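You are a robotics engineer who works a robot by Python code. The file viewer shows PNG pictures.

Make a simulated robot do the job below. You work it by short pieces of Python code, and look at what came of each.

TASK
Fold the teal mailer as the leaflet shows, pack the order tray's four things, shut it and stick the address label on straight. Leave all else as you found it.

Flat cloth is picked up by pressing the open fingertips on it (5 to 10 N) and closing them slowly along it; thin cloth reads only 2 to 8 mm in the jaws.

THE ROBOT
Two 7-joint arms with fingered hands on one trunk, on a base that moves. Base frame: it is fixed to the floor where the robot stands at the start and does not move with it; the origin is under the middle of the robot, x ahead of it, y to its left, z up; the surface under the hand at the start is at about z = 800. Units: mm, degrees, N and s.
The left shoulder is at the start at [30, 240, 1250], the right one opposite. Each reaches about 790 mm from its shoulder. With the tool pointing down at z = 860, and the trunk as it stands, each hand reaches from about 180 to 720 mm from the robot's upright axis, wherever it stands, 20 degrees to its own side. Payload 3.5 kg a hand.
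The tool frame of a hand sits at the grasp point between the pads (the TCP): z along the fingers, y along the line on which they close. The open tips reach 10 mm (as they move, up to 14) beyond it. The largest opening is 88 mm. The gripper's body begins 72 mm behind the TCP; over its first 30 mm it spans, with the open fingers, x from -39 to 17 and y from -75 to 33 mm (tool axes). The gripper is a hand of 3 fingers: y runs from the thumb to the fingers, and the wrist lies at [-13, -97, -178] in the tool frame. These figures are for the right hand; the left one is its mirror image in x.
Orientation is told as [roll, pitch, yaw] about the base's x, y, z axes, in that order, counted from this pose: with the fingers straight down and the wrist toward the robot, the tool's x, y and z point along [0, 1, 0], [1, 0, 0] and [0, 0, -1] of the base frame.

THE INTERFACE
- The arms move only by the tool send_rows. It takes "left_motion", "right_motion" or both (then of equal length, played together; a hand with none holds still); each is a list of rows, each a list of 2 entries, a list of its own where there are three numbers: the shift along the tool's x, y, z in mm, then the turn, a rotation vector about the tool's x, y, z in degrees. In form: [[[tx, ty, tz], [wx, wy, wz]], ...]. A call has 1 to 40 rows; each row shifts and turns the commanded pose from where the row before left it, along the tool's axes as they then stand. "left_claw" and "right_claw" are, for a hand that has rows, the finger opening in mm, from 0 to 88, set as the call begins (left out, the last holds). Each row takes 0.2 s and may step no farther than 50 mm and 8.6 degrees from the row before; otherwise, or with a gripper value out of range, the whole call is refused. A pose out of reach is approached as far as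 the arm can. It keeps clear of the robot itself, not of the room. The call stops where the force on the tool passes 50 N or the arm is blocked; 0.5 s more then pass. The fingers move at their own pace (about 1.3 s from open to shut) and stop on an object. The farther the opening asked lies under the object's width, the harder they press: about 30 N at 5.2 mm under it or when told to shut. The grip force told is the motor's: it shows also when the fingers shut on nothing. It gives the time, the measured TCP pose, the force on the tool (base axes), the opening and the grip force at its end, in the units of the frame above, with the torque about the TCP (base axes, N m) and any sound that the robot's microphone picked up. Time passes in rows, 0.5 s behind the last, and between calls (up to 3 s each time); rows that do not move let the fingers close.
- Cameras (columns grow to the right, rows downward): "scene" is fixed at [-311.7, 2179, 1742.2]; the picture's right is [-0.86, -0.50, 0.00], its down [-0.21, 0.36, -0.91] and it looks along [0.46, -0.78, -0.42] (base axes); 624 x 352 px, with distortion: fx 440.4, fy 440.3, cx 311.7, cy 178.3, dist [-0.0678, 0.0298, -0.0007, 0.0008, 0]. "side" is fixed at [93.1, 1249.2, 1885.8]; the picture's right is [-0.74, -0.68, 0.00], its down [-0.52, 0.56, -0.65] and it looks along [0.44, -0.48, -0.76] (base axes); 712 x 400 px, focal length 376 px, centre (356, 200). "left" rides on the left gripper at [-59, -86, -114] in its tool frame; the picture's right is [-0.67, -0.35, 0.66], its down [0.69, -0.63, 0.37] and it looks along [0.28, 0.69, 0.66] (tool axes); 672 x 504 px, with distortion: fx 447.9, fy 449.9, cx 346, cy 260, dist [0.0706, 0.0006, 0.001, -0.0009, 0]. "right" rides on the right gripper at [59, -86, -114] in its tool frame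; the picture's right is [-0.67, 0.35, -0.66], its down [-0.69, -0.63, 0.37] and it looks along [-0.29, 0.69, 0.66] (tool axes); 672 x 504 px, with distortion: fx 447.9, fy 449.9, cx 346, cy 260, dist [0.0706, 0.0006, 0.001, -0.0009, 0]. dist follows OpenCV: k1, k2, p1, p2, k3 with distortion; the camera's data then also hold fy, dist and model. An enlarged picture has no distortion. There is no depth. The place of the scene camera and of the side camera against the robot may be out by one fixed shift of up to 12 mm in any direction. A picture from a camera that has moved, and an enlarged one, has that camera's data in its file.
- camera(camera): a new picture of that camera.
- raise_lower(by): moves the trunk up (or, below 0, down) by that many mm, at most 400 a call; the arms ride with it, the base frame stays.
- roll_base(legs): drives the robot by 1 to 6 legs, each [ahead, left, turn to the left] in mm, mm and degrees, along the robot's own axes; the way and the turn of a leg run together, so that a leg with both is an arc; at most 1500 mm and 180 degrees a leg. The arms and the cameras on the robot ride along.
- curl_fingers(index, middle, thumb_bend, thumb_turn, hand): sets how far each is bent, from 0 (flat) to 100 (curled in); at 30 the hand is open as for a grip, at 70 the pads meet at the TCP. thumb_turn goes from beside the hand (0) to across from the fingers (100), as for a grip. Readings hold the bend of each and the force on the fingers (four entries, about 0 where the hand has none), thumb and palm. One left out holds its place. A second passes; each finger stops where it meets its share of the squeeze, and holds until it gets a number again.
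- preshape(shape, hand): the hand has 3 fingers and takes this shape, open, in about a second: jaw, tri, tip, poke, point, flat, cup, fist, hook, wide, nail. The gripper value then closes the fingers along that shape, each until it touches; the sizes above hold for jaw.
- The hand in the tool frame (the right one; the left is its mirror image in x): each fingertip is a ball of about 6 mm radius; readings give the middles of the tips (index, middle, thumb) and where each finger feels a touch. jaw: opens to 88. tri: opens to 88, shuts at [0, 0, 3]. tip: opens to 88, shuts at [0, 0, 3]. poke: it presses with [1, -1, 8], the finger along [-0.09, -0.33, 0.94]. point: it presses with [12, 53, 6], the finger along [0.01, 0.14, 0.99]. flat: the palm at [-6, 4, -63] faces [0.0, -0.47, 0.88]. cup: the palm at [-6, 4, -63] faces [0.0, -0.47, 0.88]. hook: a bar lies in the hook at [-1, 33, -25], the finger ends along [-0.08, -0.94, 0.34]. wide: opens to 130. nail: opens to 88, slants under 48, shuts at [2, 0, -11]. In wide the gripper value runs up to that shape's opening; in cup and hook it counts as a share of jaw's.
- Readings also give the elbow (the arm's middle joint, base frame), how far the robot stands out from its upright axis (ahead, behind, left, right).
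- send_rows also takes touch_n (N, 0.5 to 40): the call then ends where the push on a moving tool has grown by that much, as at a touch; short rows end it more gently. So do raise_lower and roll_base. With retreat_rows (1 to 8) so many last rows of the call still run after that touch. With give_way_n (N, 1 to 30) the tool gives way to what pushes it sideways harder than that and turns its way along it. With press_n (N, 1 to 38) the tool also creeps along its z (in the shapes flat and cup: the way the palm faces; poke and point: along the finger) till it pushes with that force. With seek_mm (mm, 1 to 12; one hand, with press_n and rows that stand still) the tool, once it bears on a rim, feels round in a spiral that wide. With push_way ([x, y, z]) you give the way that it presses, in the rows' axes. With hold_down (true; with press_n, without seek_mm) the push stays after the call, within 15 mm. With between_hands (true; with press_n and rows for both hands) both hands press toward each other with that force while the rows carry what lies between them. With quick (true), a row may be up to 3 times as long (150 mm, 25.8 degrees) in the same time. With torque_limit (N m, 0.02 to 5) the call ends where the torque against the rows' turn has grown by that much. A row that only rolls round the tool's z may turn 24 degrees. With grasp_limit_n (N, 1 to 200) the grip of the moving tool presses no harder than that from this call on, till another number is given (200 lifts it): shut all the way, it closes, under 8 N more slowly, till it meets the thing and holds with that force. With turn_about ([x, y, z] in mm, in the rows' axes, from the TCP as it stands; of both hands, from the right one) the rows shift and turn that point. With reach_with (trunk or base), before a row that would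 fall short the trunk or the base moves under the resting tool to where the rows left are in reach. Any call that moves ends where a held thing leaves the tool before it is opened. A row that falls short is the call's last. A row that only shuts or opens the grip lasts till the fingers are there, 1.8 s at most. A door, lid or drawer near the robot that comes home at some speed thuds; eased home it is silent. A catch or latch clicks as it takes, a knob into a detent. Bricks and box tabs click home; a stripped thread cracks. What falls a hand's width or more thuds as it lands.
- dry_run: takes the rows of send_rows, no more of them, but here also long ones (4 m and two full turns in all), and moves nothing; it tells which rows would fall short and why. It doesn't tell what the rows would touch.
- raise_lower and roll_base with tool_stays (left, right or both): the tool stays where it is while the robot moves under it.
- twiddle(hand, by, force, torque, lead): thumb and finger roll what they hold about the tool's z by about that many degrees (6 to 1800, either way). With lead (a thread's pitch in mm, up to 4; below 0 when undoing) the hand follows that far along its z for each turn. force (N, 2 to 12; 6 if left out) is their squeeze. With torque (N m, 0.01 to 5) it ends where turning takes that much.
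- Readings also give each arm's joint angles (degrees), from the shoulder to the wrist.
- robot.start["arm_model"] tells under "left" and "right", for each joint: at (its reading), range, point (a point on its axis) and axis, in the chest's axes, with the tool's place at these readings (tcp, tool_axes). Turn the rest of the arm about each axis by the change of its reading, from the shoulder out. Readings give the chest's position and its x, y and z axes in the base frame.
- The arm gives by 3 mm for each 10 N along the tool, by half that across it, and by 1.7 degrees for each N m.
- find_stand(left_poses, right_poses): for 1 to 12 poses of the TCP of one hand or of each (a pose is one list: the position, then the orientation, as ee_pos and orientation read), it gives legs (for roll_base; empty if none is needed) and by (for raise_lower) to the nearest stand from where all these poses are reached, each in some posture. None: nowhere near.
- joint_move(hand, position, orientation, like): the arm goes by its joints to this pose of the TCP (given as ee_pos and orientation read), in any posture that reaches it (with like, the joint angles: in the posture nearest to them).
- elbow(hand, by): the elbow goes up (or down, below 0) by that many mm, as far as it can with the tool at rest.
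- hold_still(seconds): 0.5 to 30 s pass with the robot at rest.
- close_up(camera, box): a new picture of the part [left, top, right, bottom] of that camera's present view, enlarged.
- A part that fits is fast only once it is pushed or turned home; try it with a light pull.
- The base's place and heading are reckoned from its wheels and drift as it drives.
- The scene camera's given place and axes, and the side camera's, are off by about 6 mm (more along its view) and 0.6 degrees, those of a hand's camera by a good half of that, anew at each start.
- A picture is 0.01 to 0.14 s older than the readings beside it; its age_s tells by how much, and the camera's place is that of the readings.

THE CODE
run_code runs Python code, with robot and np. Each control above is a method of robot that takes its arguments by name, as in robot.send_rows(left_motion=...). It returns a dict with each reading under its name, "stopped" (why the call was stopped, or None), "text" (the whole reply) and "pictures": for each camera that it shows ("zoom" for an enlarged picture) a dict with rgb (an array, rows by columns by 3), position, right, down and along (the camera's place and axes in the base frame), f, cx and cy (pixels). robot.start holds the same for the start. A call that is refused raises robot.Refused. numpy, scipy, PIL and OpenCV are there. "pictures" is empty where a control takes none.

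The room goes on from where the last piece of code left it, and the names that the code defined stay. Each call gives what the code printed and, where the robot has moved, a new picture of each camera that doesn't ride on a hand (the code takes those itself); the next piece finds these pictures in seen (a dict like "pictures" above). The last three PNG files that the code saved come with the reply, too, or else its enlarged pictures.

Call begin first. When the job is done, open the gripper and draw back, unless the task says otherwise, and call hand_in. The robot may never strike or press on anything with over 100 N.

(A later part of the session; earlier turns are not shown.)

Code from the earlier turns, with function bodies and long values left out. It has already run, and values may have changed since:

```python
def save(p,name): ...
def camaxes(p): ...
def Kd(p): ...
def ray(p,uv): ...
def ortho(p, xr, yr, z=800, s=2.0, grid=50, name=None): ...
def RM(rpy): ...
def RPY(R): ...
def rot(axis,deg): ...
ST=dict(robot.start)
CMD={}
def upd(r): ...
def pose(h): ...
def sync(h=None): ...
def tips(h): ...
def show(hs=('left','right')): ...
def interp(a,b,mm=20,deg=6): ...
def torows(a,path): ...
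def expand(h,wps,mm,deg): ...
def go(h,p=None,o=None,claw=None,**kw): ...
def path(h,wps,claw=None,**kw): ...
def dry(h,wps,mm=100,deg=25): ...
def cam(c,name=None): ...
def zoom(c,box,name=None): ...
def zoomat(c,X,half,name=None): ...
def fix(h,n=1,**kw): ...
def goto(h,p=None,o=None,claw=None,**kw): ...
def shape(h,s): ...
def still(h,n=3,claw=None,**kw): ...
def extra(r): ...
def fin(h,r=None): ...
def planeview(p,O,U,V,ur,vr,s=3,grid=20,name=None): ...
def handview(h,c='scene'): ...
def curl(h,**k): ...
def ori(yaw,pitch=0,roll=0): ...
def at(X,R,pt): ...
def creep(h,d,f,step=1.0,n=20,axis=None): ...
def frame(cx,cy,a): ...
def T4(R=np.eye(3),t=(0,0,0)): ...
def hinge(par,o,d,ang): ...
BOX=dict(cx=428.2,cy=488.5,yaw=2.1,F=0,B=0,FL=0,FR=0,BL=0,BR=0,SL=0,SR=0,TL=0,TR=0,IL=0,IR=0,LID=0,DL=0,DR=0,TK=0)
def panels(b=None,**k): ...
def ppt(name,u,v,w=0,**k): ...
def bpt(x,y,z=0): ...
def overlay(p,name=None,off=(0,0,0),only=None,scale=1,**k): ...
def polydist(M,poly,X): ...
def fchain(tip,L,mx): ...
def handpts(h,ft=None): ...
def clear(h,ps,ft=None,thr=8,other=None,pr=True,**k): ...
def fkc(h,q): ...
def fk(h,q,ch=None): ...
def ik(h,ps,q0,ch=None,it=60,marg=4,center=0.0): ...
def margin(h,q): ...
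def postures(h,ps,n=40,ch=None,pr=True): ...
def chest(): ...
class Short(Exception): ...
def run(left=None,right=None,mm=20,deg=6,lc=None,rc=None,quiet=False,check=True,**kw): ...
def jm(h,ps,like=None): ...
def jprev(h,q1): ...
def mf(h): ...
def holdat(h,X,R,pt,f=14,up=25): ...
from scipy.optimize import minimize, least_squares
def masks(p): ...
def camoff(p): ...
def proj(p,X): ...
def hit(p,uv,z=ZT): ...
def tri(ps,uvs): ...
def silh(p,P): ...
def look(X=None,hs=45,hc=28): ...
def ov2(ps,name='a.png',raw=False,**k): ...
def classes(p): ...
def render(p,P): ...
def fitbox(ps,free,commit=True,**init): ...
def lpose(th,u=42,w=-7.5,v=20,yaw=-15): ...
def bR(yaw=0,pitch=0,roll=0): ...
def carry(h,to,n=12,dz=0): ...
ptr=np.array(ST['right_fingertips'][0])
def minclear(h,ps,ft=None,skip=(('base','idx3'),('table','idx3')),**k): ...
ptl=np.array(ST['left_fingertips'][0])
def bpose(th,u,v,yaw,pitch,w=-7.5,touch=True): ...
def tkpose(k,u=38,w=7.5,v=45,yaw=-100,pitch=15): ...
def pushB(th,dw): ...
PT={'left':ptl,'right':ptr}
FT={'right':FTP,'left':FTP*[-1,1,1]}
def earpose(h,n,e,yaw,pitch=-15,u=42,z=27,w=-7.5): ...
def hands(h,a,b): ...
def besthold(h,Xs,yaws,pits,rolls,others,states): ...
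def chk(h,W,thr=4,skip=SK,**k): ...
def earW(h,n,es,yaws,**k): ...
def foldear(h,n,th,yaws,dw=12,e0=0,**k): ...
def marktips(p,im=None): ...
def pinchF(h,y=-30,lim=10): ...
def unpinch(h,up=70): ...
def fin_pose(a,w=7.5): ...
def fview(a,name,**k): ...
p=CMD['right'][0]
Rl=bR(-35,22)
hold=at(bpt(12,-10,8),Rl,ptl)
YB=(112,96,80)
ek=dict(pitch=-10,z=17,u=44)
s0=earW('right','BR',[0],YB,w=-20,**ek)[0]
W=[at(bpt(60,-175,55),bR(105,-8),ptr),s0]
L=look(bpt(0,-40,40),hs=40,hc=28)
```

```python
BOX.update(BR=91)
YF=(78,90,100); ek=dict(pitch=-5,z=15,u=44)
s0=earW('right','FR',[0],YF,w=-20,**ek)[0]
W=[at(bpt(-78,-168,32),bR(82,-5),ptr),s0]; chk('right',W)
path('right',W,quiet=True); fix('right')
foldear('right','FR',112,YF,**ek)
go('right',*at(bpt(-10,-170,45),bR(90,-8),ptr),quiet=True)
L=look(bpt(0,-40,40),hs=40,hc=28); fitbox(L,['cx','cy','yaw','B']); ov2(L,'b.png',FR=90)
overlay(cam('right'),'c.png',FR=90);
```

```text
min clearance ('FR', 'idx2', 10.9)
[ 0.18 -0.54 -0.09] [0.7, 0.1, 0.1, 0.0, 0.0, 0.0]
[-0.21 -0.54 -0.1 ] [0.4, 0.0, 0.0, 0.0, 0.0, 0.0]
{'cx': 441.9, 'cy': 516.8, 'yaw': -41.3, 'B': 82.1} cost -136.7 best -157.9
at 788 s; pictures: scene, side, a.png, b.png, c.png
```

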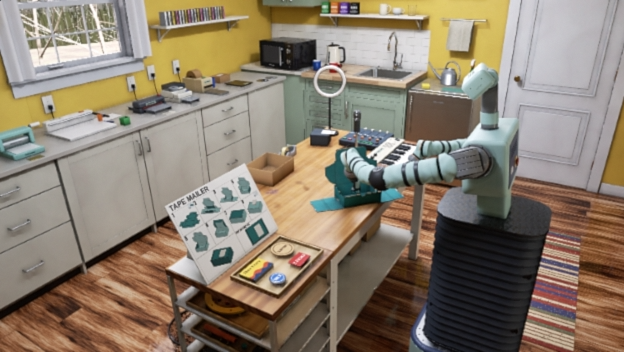

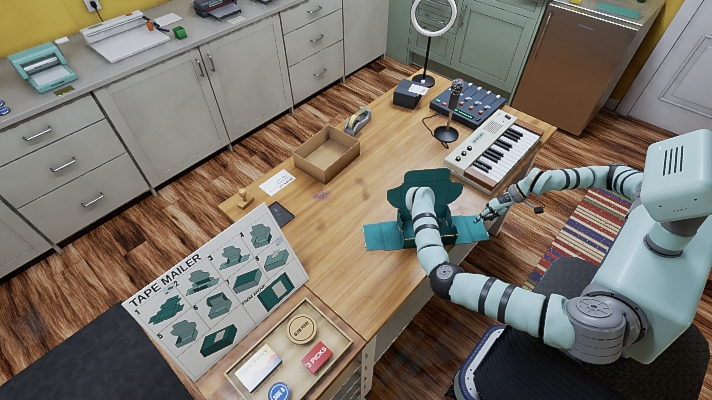

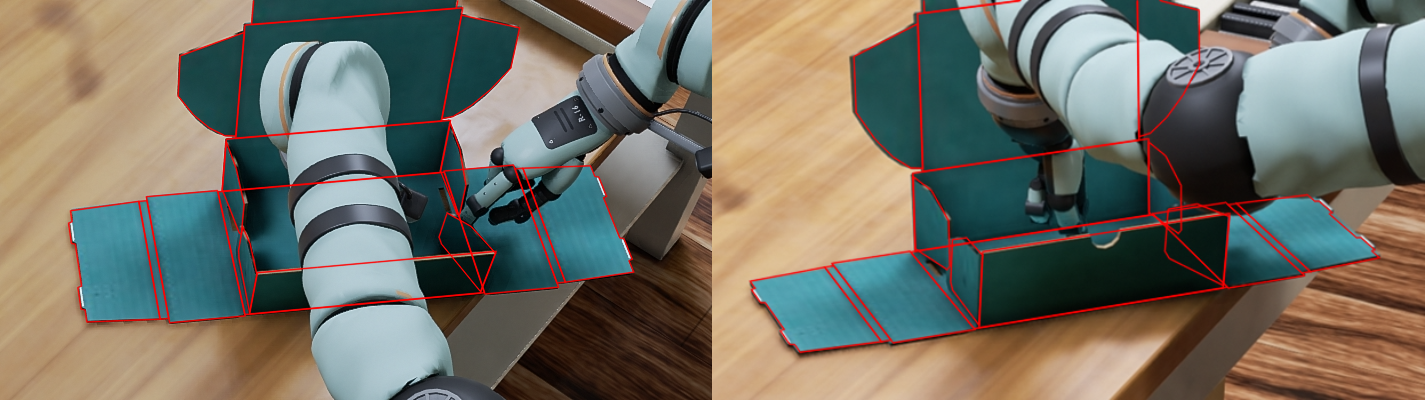

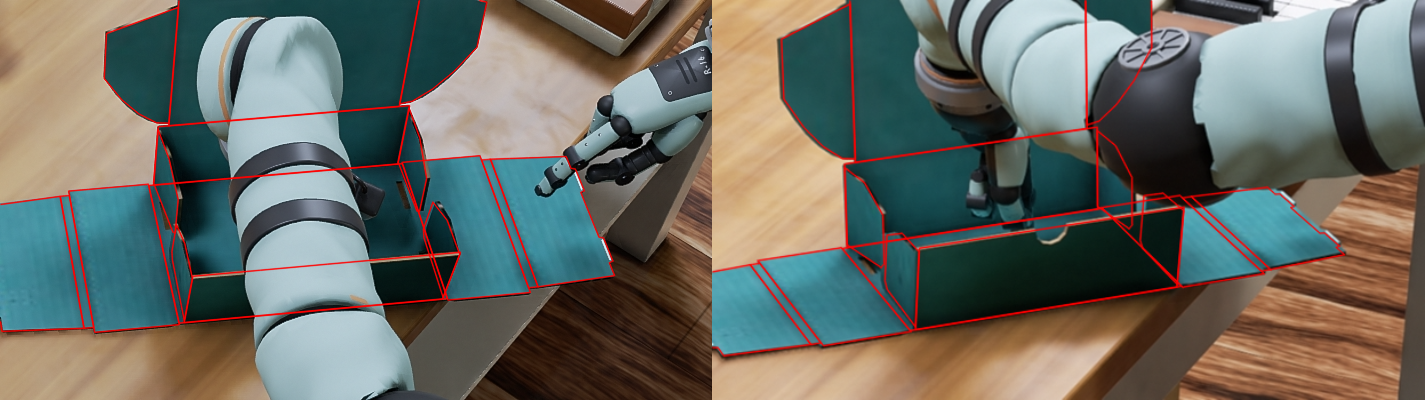

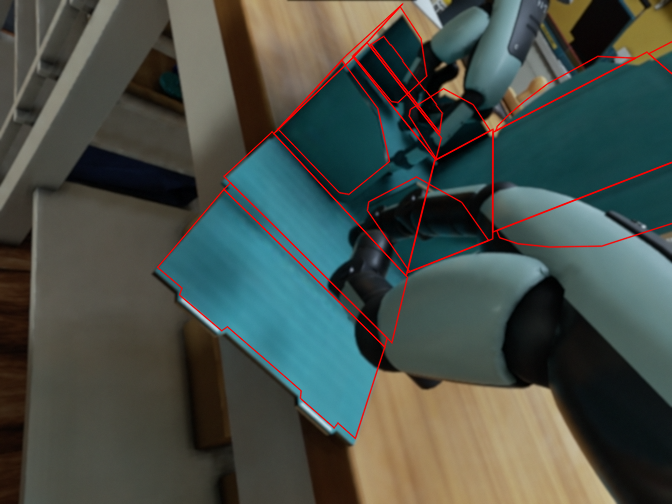

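```python
BOX.update(FR=90,F=88)
def settle(h,ps,n,names,ft=None,tol=0.3,**k):
    N,A=handpts(h,ft); P=panels(**k)
    for i in range(80):
        X=ps[0]+A[:,:3]@ps[1].T
        if min((polydist(*P[q],X)-A[:,3]-1).min() for q in names)>-tol: break
        ps=(ps[0]-n*1.0,ps[1])
    return ps
def spose(h,th,u,x,pitch,w=-7.2,touch=True,yaw=90):
    S='R' if h=='right' else 'L'; sg=1 if h=='right' else -1; k={'S'+S:th}
    ps=at(ppt('S'+S,u,sg*x,w,**k),bR(sg*yaw,pitch),PT[h])
    if touch: ps=settle(h,ps,panels(**k)['S'+S][0][:3,2],['S'+S,'T'+S,'I'+S],FT[h],**k)
    return ps
PS=[(0,102,-10,-55),(8,100,-10,-55),(16,92,-8,-55),(26,78,-4,-52),(36,62,0,-48),(46,50,3,-45),(58,47,5,-40),(70,47,5,-35),(82,47,5,-30),(91,47,5,-25)]
WS=[spose('right',*a) for a in PS]
for a,w in zip(PS,WS):
    print(a[0],np.round(w[0]+w[1]@ptr),end=' '); clear('right',w,FT['right'],SR=a[0],other=pose('left'),thr=6)
clear('left',pose('left'),SR=92,thr=20)
s1=(WS[0][0]+[0,0,-6],WS[0][1]); s0=at(bpt(-10,-245,-25),s1[1],ptr); clear('right',s0)
W=[at(bpt(-10,-245,35),bR(90,-35),ptr),s0]; chk('right',W)
dry('right',W+[s1]+WS);
```

```text
0 [305. 376. 785.] [('IR', 'idx2', -0.0)]
8 [306. 377. 801.] [('IR', 'idx2', 0.7)]
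16 [313. 382. 815.] [('IR', 'idx2', 0.6)]
26 [328. 393. 828.] [('IR', 'idx2', -0.0)]
36 [344. 405. 832.] [('SR', 'idx3', 1.9), ('TR', 'idx3', 1.2), ('IR', 'idx2', 0.4)]
46 [356. 414. 833.] [('SR', 'idx3', 0.2), ('TR', 'idx3', 0.8), ('IR', 'idx2', 1.2)]
58 [363. 420. 838.] [('SR', 'idx3', 0.2), ('TR', 'idx2', 2.7), ('IR', 'idx2', 3.8)]
70 [369. 426. 844.] [('SR', 'idx3', 0.2), ('TR', 'idx3', 3.5), ('IR', 'idx2', 5.5)]
82 [375. 433. 848.] [('SR', 'idx3', 0.2), ('TR', 'idx3', 4.4)]
91 [379. 438. 849.] [('BR', 'idx3', 5.3), ('SR', 'idx3', 0.2), ('TR', 'idx3', 4.8)]
[('base', 'idx3', 0.4), ('table', 'idx3', 2.4)]
[]
min clearance ('IR', 'idx3', 21.6)
dry: every row is in reach
right fingertips at the last pose, as now bent (base frame): [[380.0, 438.0, 850.0], [345.0, 370.0, 868.0], [354.0, 415.0, 859.0]]
at 788 s; pictures: scene, side
```

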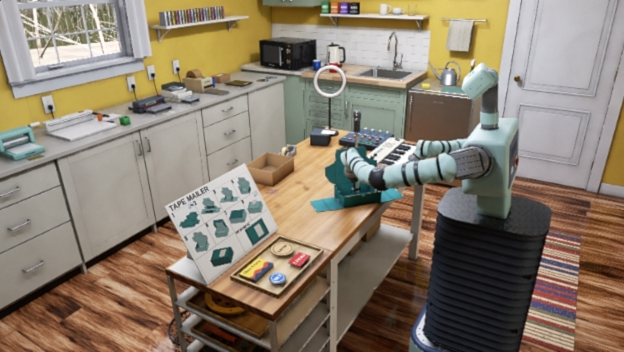

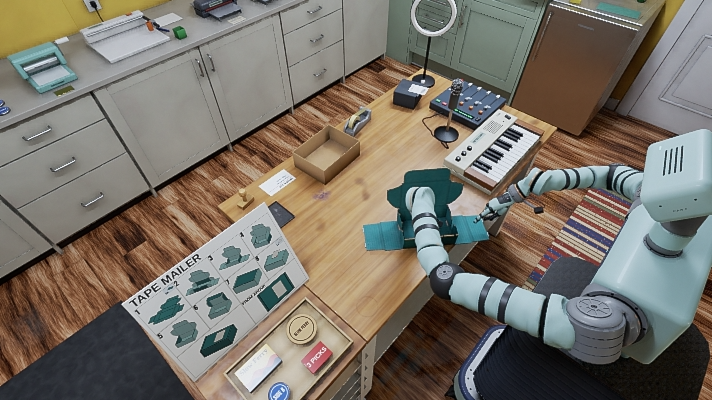

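```python
path('right',W,quiet=True); fix('right')
path('right',[s1]+WS[:7],mm=5,deg=3); still('right',quiet=True); print(mf('right'),mf('left')); fin('right')
L=look(bpt(0,-40,40),hs=40,hc=28); ov2(L,'b.png',SR=58)
overlay(cam('right'),'c.png',SR=58);
```

```text
R p [346.1 381.4 805.2] o [  0.1 -39.9  48.4] F [-1.5, -0.4, -1.1] gap 80.8 gf 0.1 ff [2.2, 0.0, 0.1, 0.0, 0.0, 0.0] cmd-err [ 0.3 -0.1  0.2]
[-1.67 -0.68 -1.68] [ 0.25  1.49 13.65]
['right_mean force: [-1.67, -0.68, -1.68]', 'right_torque: [-0.04, -0.04, 0.04]', 'right_bend: [30.0, 100.0, 98.0, 87.0]', 'right_fingertips: [[10.7, 51.5, -0.1], [-8.2, -6.1, -48.4], [14.5, 26.1, -22.5]]', 'right_touch: [[8.4, 56.3, 3.1], -, -]']
at 799 s; pictures: scene, side, b.png, c.png
```

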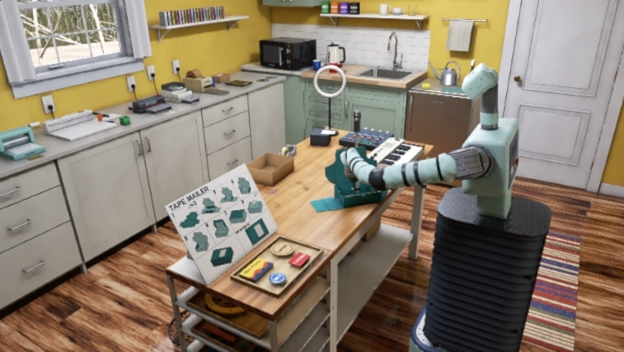

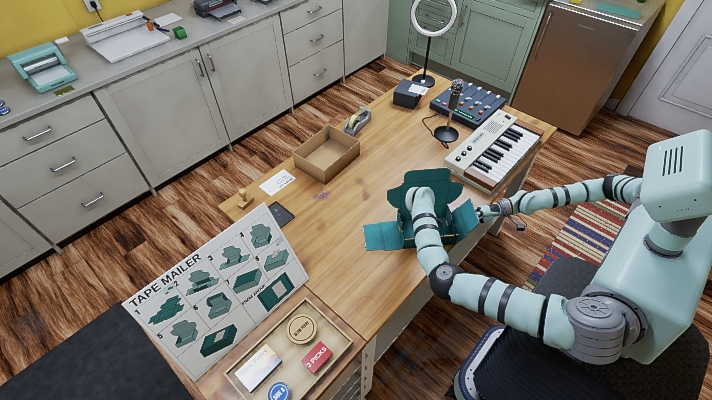

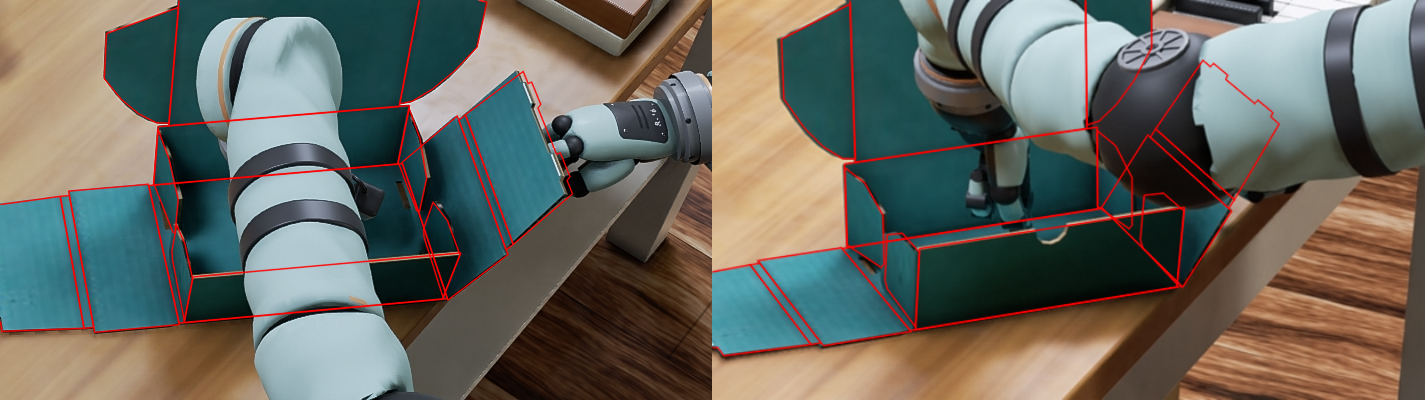

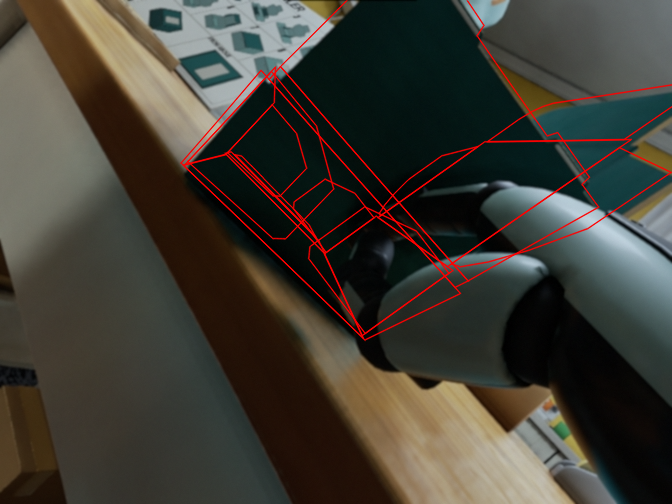

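```python
path('right',WS[7:],mm=4,deg=3); still('right',quiet=True); print(mf('right'),mf('left'))
go('right',*spose('right',93,47,5,-25),mm=4); still('right',quiet=True); print(mf('right'),mf('left'))
upd(robot.hold_still(seconds=10)); print(mf('right'))
L=look(bpt(0,-40,40),hs=40,hc=28); fitbox(L,['cx','cy','yaw','SR'],SR=90); ov2(L,'b.png')
overlay(cam('left'),'c.png');
```

```text
R p [356.5 393.2 828.1] o [ -0.3 -25.1  48.6] F [-3.6, -3.3, 1.3] gap 80.8 gf 0.2 ff [4.9, 0.0, 0.1, 0.1, 0.0, 0.1] cmd-err [-0.8 -1.4  0.6]
[-4.   -3.89  0.97] [ 0.96  0.79 13.24]
R p [357.4 395.1 828. ] o [ -0.3 -25.   48.8] F [-5.0, -2.9, 0.2] gap 80.4 gf 0.0 ff [5.9, 0.0, 0.0, 0.1, 0.1, 0.1] cmd-err [-1.  -0.8  0.3]
[-5.02 -4.01 -0.25] [ 1.97  1.97 13.8 ]
[-6.38 -6.02 -1.61]
{'cx': 443.2, 'cy': 517.7, 'yaw': -41.1, 'SR': 93.4} cost -115.4 best -135.2
at 814 s; pictures: scene, side, b.png, c.png
```

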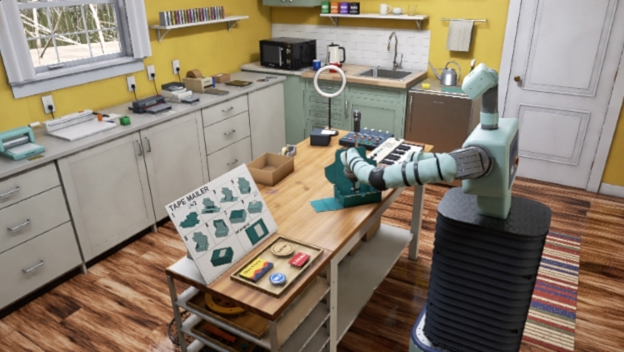

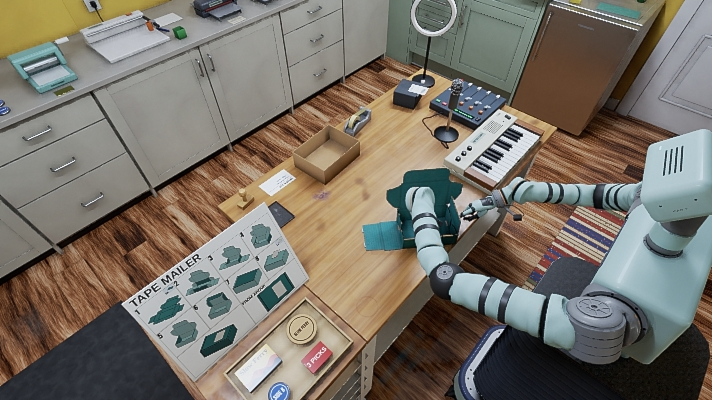

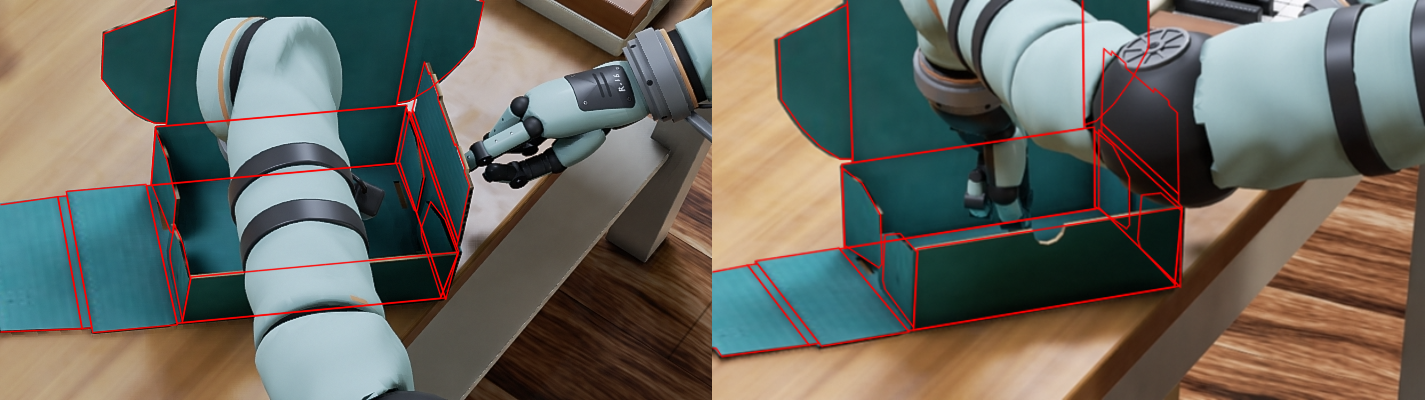

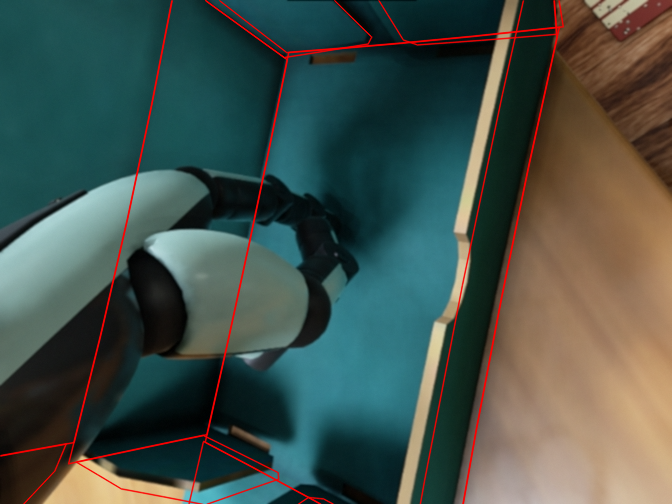

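```python
path('right',[spose('right',80,47,5,-28),spose('right',65,47,5,-33),spose('right',52,47,5,-35,w=-15)],mm=5,quiet=True)
L=look(bpt(0,-40,40),hs=40,hc=28); fitbox(L,['SR'],SR=65)
Rl=bR(-45,20); hold=at(bpt(10,28,8),Rl,ptl); clear('left',hold,thr=22)
holdat('left',bpt(10,28,8),Rl,ptl,f=17,up=15)
L=look(bpt(0,-40,40),hs=45,hc=30); fitbox(L,['cx','cy','yaw','SR']); ov2(L,'b.png')
def sk(h,s,phi):
    S='R' if h=='right' else 'L'; return {'S'+S:s,'T'+S:phi/2,'I'+S:phi/2}
def ipose(h,s,phi,d,x,pitch,w=-7.2):
    S='R' if h=='right' else 'L'; sg=1 if h=='right' else -1; k=sk(h,s,phi)
    return at(ppt('I'+S,d,sg*x,w,**k),bR(sg*90,pitch),PT[h])
PI=[(BOX['SR'],0,38,5,-42),(80,5,38,5,-38),(90,20,38,5,-33),(91,40,38,5,-25),(91,60,38,5,-17),(91,80,38,5,-8),(91,95,38,5,0),(91,108,38,5,5)]
WI=[ipose('right',*a) for a in PI]
for a,w in zip(PI,WI):
    print(a[:2],np.round(w[0]+w[1]@ptr),end=' '); clear('right',w,FT['right'],other=pose('left'),thr=8,**sk('right',*a[:2]))
s0=ipose('right',BOX['SR'],0,38,5,-42,w=-22)
W=[(CMD['right'][0]+rot([0,0,1],BOX['yaw'])@[0,-25,10],CMD['right'][1]),s0]; chk('right',W); dry('right',W+WI);
```

```text
{'SR': 71.0} cost -125.7 best -146.0
[('base', 'idx3', 1.3), ('FL', 'mid2', 16.1), ('BL', 'mid2', 14.6), ('table', 'idx3', 3.3)]
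hold left [ 0.87  3.04 18.33] [18.5, 0.0, 0.0, 0.0, 0.1, 0.0] [467.9 530.9 808. ]
{'cx': 441.9, 'cy': 516.7, 'yaw': -41.3, 'SR': 71.5} cost -107.6 best -122.4
(71.5, 0) [357. 413. 898.] [('IR', 'idx3', 0.2)]
(80, 5) [369. 427. 903.] [('IR', 'idx3', 0.2)]
(90, 20) [388. 448. 905.] [('IR', 'idx3', 0.2)]
(91, 40) [399. 460. 900.] [('IR', 'idx3', 0.2)]
(91, 60) [406. 468. 891.] [('IR', 'idx3', 0.2)]
(91, 80) [411. 474. 879.] [('IR', 'idx3', 0.2)]
(91, 95) [413. 476. 868.] [('IR', 'idx3', 0.2)]
(91, 108) [413. 476. 859.] [('IR', 'idx3', 0.2)]
min clearance ('IR', 'idx3', 14.8)
dry: every row is in reach
right fingertips at the last pose, as now bent (base frame): [[415.0, 476.0, 857.0], [394.0, 424.0, 911.0], [396.0, 461.0, 883.0]]
at 826 s; pictures: scene, side, b.png
```

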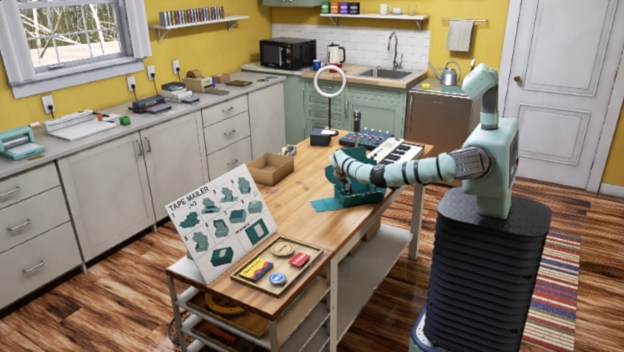

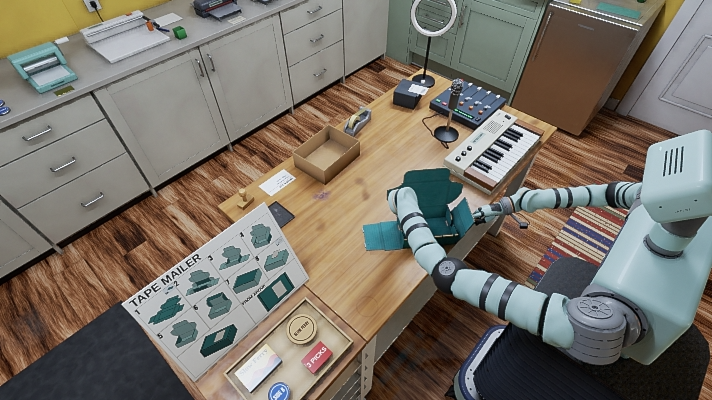

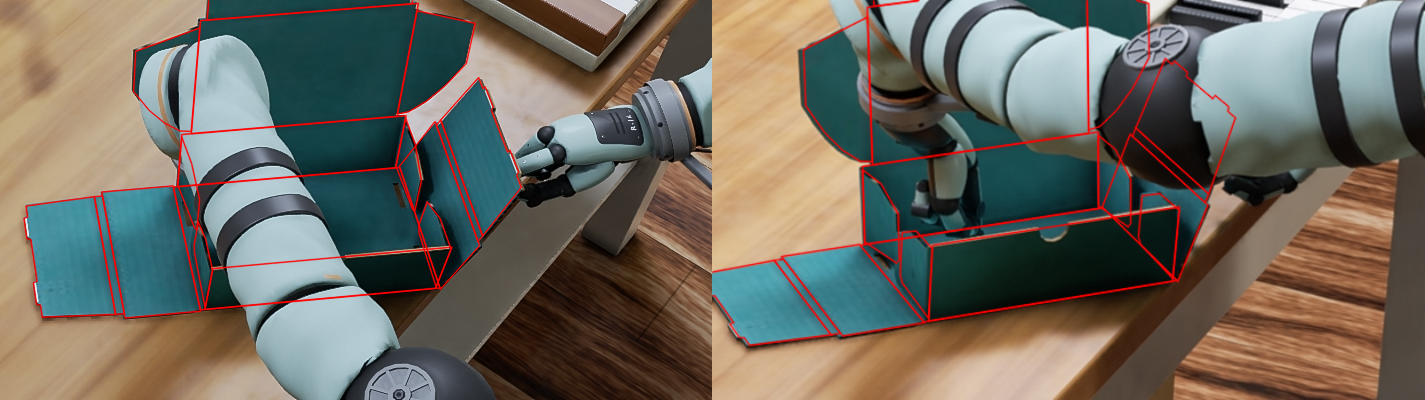

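```python
path('right',W,quiet=True); fix('right')
path('right',WI[:6],mm=5,deg=3); still('right',quiet=True); print(mf('right'),mf('left')); fin('right')
L=look(bpt(0,-40,40),hs=36,hc=26); ov2(L,'b.png',**sk('right',91,80))
overlay(cam('left'),'c.png',**sk('right',91,80)); overlay(cam('right'),'a.png',**sk('right',91,80));
```

```text
R p [385.7 429.7 873.2] o [ 0.2 -8.3 48.7] F [-0.3, -1.5, 1.2] gap 0.0 gf 0.1 ff [2.1, 0.0, 0.1, 0.0, 0.0, 0.0] cmd-err [-0.7  2.1  1.4]
[-0.05 -0.66  1.54] [-0.37  5.07 17.74]
['right_mean force: [-0.05, -0.66, 1.54]', 'right_torque: [0.07, -0.04, 0.0]', 'right_bend: [29.0, 100.0, 98.0, 87.0]', 'right_fingertips: [[10.6, 52.9, -0.4], [-8.2, -6.1, -48.4], [14.5, 26.1, -22.5]]', 'right_touch: [[11.4, 55.5, 3.8], -, -]']
at 833 s; pictures: scene, side, b.png, c.png, a.png
```

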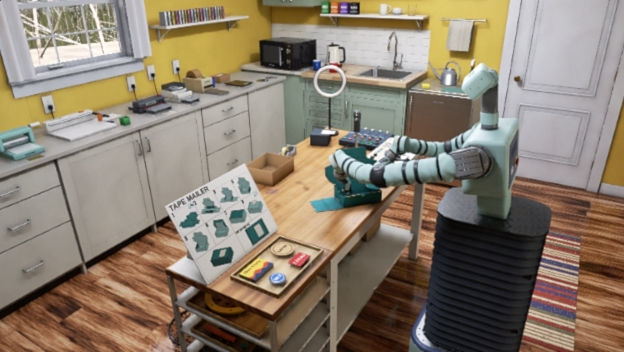

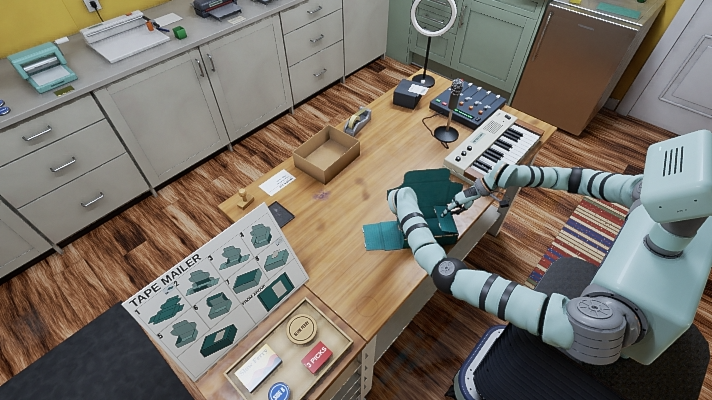

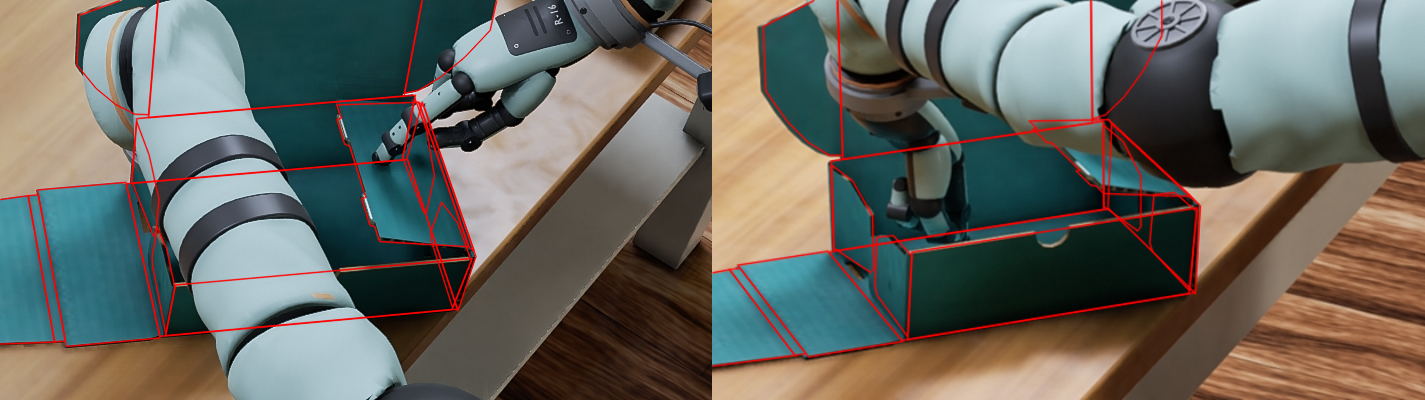

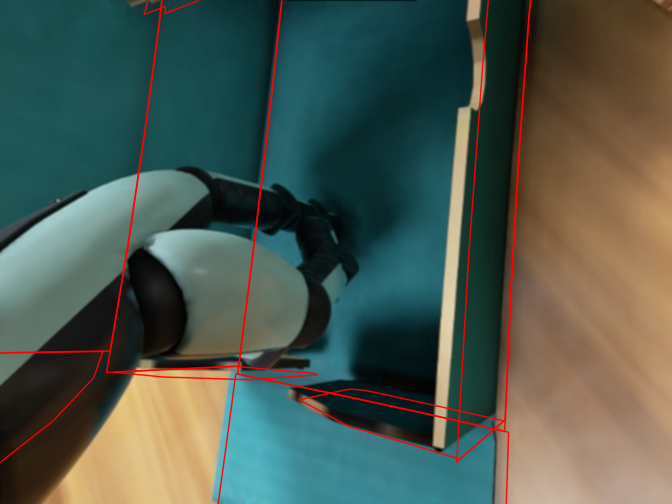

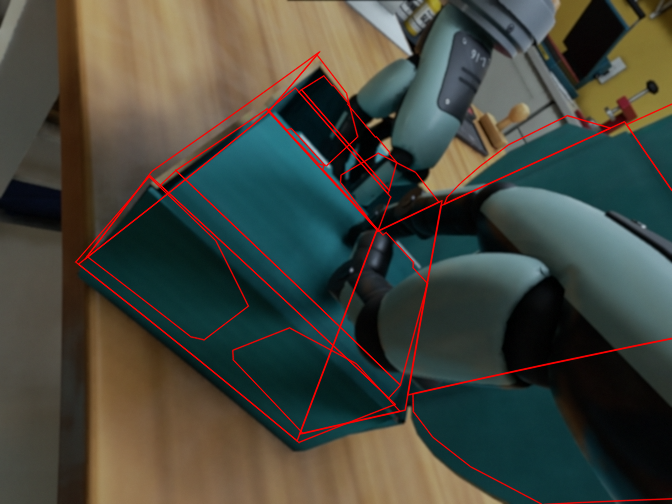

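```python
BOX.update(F=90)
path('right',WI[6:],mm=4,deg=3); still('right',quiet=True); print(mf('right'),mf('left'))
upd(robot.hold_still(seconds=12)); print(mf('right'))
L=look(bpt(0,-40,40),hs=36,hc=26); ov2(L,'a.png',**sk('right',91,108)); overlay(cam('right'),'c.png',**sk('right',91,108))
path('right',[ipose('right',88,90,38,5,0),ipose('right',82,65,38,5,-12),ipose('right',72,40,38,5,-25),ipose('right',68,25,38,5,-30,w=-25)],mm=6,quiet=True)
L=look(bpt(0,-50,50),hs=36,hc=26); fitbox(L+[cam('right')],['SR','TR','IR'],SR=70,TR=30,IR=30); ov2(L,'b.png')
```

```text
R p [389.1 431.  863.7] o [ 0.   4.4 48.8] F [-0.7, -0.7, 2.1] gap 80.5 gf 0.1 ff [2.0, 0.0, 0.0, 0.0, 0.1, 0.1] cmd-err [0.9 1.4 0. ]
[-0.01 -0.18  2.  ] [-0.5   4.19 15.88]
[0.31 0.11 1.29]
{'SR': 73.6, 'TR': 25.2, 'IR': 14.8} cost -147.1 best -190.3
at 852 s; pictures: scene, side, a.png, c.png, b.png
```

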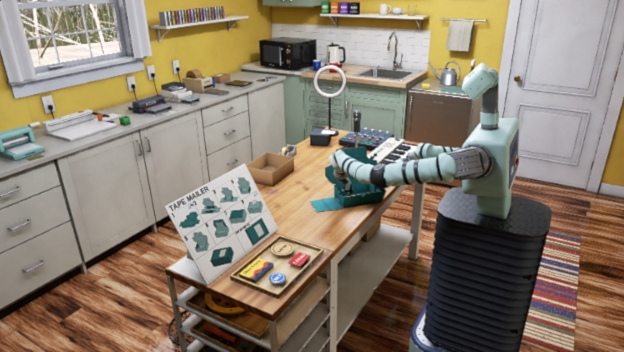

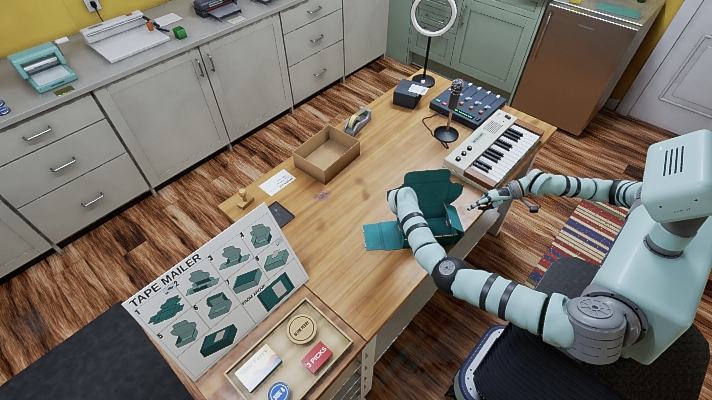

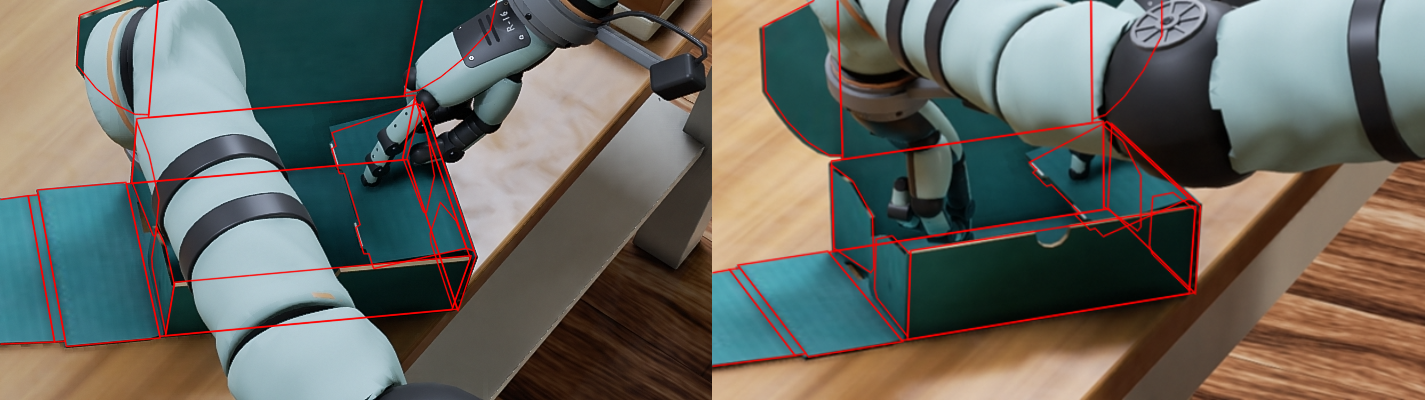

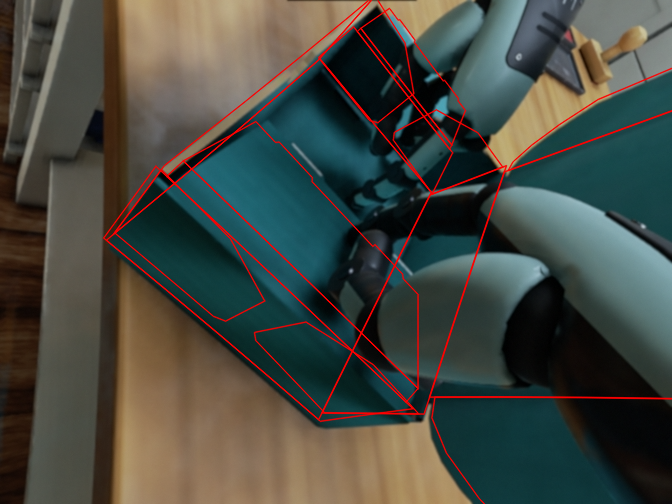

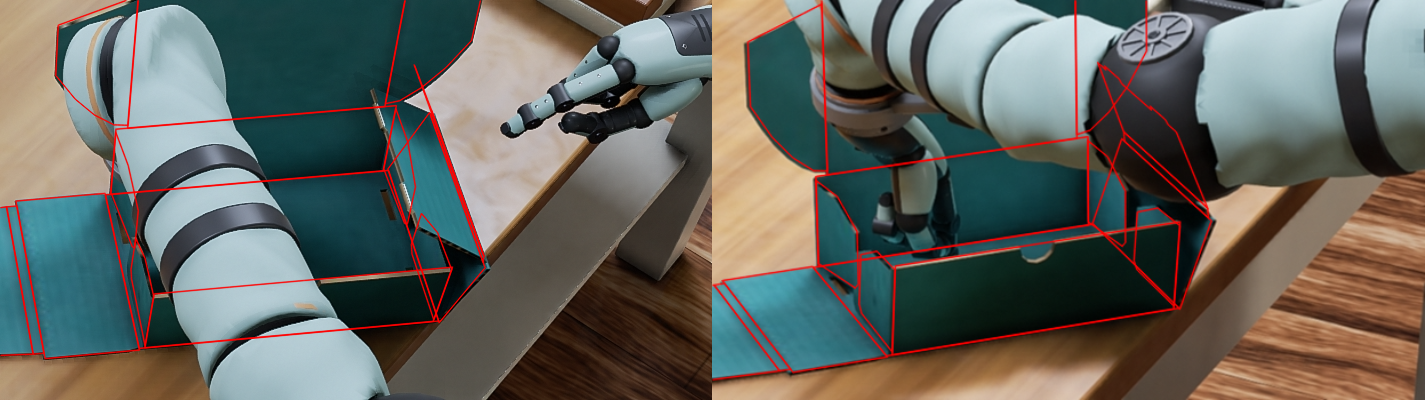

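```python
def fitpts(obs,free,commit=True,tie=None,**init):
    b={**BOX,**init}
    def mk(x):
        k={**b,**dict(zip(free,x))}
        for a_,b_ in (tie or {}).items(): k[a_]=k[b_]
        return k
    def res(x):
        P=panels(mk(x)); return np.concatenate([proj(p,(P[n][0]@[u,v,0,1])[:3])[0]-px for p,n,u,v,px in obs])
    r=least_squares(res,[b[k] for k in free]); b=mk([round(float(v),1) for v in r.x]); print({k:b[k] for k in free},np.round(r.fun,1))
    if commit: BOX.update(b)
    return b
fitpts([(L[0],'IR',56,-53,(417,229)),(L[0],'IR',56,53,(372,90)),(L[0],'SR',58.5,-60.5,(489,268))],['SR','TR'],tie={'IR':'TR'})
ov2(L,'b.png',only=['SR','TR','IR'])
go('right',CMD['right'][0]+rot([0,0,1],BOX['yaw'])@[0,-50,10],quiet=True)
shape('right','jaw'); JAW={}
for c in(70,55,40,25,10,0,55):
    still('right',n=4,claw=c,grasp_limit_n=25,quiet=True); JAW[c]=np.array(ST['right_fingertips']); print(c,ST['right_finger_gap'],ST['right_fingertips'])
```

```text
{'SR': 70.5, 'TR': 38.2} [ 0.7 -0.7 -0.8  0.6  0.1 -0.2]
70 67.9 [[5.7, 40.6, 3.1], [-8.5, 41.5, 3.2], [0.5, -40.8, 1.6]]
55 53.7 [[4.8, 32.5, 3.3], [-8.9, 33.3, 2.4], [0.5, -33.3, 2.7]]
40 38.1 [[4.8, 26.0, 4.3], [-8.5, 26.3, 4.4], [0.0, -27.0, 3.0]]
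25 24.4 [[5.1, 17.7, 2.9], [-9.3, 18.1, 3.2], [0.0, -18.8, 2.2]]
10 11.3 [[4.8, 9.7, 2.8], [-9.6, 11.1, 3.6], [0.0, -11.0, 2.6]]
0 0.2 [[5.8, -1.1, 1.7], [-9.8, -0.2, 1.4], [-2.1, 2.0, 0.1]]
55 55.5 [[5.2, 32.9, 2.8], [-9.4, 33.3, 3.2], [-0.5, -35.1, 2.3]]
at 866 s; pictures: scene, side, b.png
```

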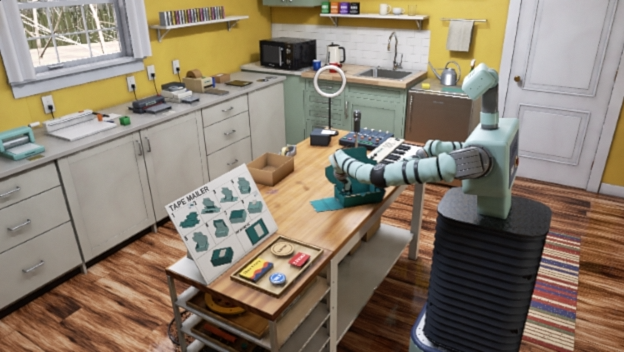

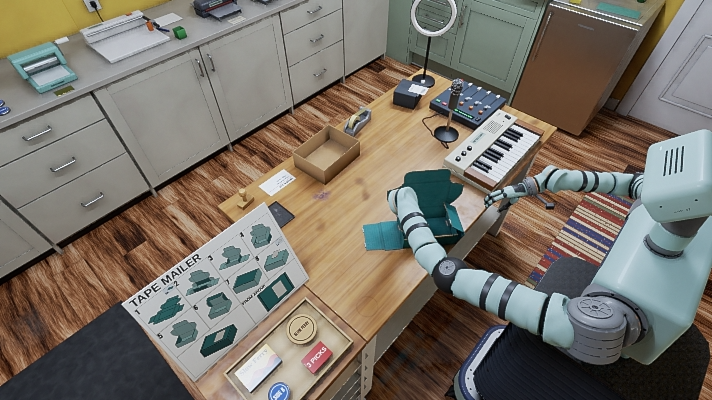

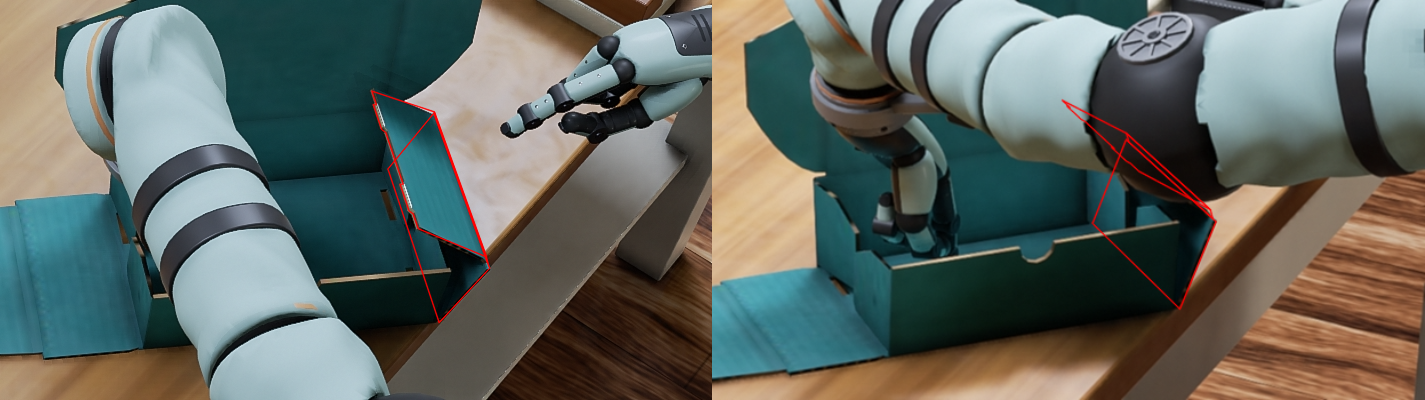

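```python
def jawft(h,c):
    a=c/2+6; ft=np.array([[5,a,3],[-9,a+0.5,3],[0,-a,2.5]]); return ft*([1,1,1] if h=='right' else [-1,1,1])
def jpose(h,s,phi,uT,d,x=0,gapT=0,gapF=0):
    S='R' if h=='right' else 'L'; sg=1 if h=='right' else -1; k=sk(h,s,phi)
    T=ppt('S'+S,uT,sg*x,-7-gapT,**k); Fg=ppt('I'+S,d,sg*x,-7-gapF,**k)
    v=Fg-T; D=np.linalg.norm(v); pitch=-np.degrees(np.arcsin(v[2]/D)); R=bR(sg*90,pitch)
    return at((T+Fg)/2,R,[-1.0*sg,0,2.8]),D-12,pitch,k
JS=[(70.5,76,44,38,0,6,8),(80,78,43,38),(90,84,42,38),(90,100,38,38),(90,115,34,38),(90,130,30,38),(90,142,27,38),(90,154,24,38),(90,166,22,38),(90,180,20,38)]
for a in JS:
    ps,c,pit,k=jpose('right',*a); print(a[:2],'open',round(c,1),'pitch',round(pit),end=' '); clear('right',ps,jawft('right',c),other=pose('left'),thr=5,**k)
dry('right',[jpose('right',*a)[0] for a in JS]);
```

```text
(70.5, 76) open 54.6 pitch -60 []
(80, 78) open 46.8 pitch -47 [('SR', 'th3', 0.2), ('IR', 'idx3', -0.2)]
(90, 84) open 46.4 pitch -34 [('FR', 'th3', 4.8), ('SR', 'th3', 0.2), ('IR', 'idx3', -0.2)]
(90, 100) open 44.6 pitch -26 [('FR', 'th3', 4.3), ('SR', 'th3', 0.1), ('IR', 'idx3', -0.2)]
(90, 115) open 41.3 pitch -20 [('FR', 'th3', 4.3), ('SR', 'th3', 0.1), ('IR', 'idx3', -0.1)]
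(90, 130) open 36.3 pitch -15 [('FR', 'th3', 4.2), ('SR', 'th3', 0.1), ('IR', 'idx3', -0.1)]
(90, 142) open 31.0 pitch -11 [('FR', 'th3', 4.2), ('SR', 'th3', 0.1), ('IR', 'idx3', -0.1)]
(90, 154) open 24.8 pitch -8 [('FR', 'th3', 4.2), ('SR', 'th3', 0.0), ('IR', 'idx3', -0.1)]
(90, 166) open 17.7 pitch -4 [('FR', 'th3', 4.2), ('SR', 'th3', 0.0), ('IR', 'idx3', -0.0)]
(90, 180) open 8.7 pitch -1 [('FR', 'idx3', 3.2), ('BR', 'mid3', 2.8), ('SR', 'th3', 0.0), ('IR', 'idx3', 0.0)]
dry: every row is in reach
right fingertips at the last pose, as now bent (base frame): [[401.0, 478.0, 822.0], [411.0, 468.0, 822.0], [359.0, 423.0, 820.0]]
at 866 s; pictures: scene, side
```

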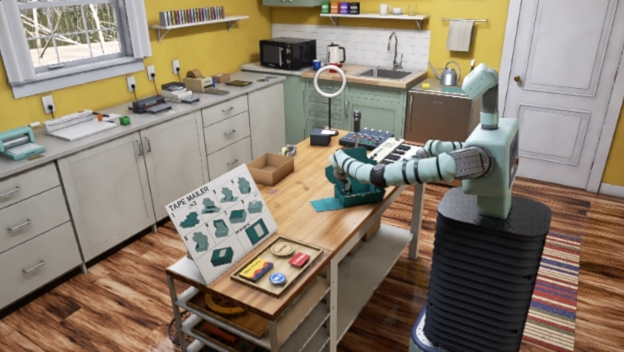

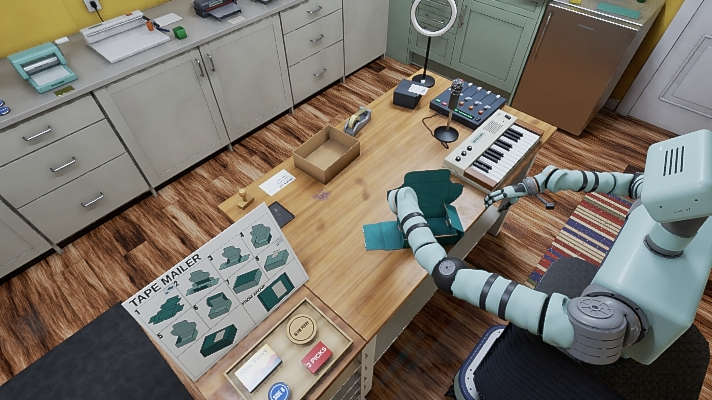

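```python
ps,c,pit,k=jpose('right',*JS[0]); s0=(ps[0]-ps[1][:,2]*45,ps[1]); chk('right',[s0,ps])
goto('right',*s0); go('right',*ps,mm=6)
def jstep(h,a,**kw):
    ps,c,pit,k=jpose(h,*a); g=ST[h+'_finger_gap']
    cl=None if abs(c-jstep.c)<3.2 else float(max(c,0))
    if cl is not None: jstep.c=cl
    path(h,[ps,ps,ps],claw=cl,mm=4,deg=3,quiet=True,grasp_limit_n=14)
    o='left' if h=='right' else 'right'
    print(a[:2],'open',round(jstep.c,1),ST[h+'_finger_gap'],mf(h),ST[h+'_finger forces'],'hold',mf(o)); return k
jstep.c=55
for a in [(80,78,43,38),(89,84,42,38),(89,100,38,38),(89,115,34,38),(89,130,30,38)]: k=jstep('right',a)
L=look(bpt(0,-50,40),hs=30,hc=22); ov2(L,'a.png',only=['SR','TR','IR','F'],**k); cam('right','b.png'); cam('left','c.png');
```

```text
min clearance ('SR', 'th3', 7.7)
R p [345.3 406.5 891.6] o [ -0.4 -60.   49. ] F [-0.3, 0.1, -0.5] gap 55.6 gf 0.2 ff [0.0, 0.1, 0.0, 0.0, 0.1, 0.0] cmd-err [ 0.5 -1.2 -0.1]
R p [371.6 436.8 870. ] o [ -0.3 -60.1  49.1] F [0.0, 0.2, -0.7] gap 55.6 gf 0.0 ff [0.1, 0.1, 0.0, 0.0, 0.0, 0.0] cmd-err [ 1.  -0.2  0.6]
(80, 78) open 46.8 47.3 [-0.03 -0.13  0.57] [0.1, 0.5, 0.0, 0.0, 0.1, 0.0] hold [-0.08  1.9  16.86]
(89, 84) open 46.8 49.0 [-0.6  -0.7   0.81] [0.0, 0.4, 0.0, 0.0, 0.8, 0.0] hold [ 0.51  1.88 16.75]
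(89, 100) open 46.8 37.9 [-0.93 -1.43  2.07] [0.3, 0.5, 0.1, 0.0, 1.1, 0.0] hold [ 0.27  1.18 16.05]
(89, 115) open 41.3 41.7 [0.24 0.21 1.53] [1.3, 0.0, 0.0, 0.1, 0.0, 0.0] hold [ 0.48  1.85 16.68]
(89, 130) open 36.3 32.5 [-0.69 -0.44  2.75] [1.7, 0.4, 0.0, 0.1, 2.4, 0.1] hold [ 0.4   0.85 16.28]
at 878 s; pictures: scene, side, a.png, b.png, c.png
```

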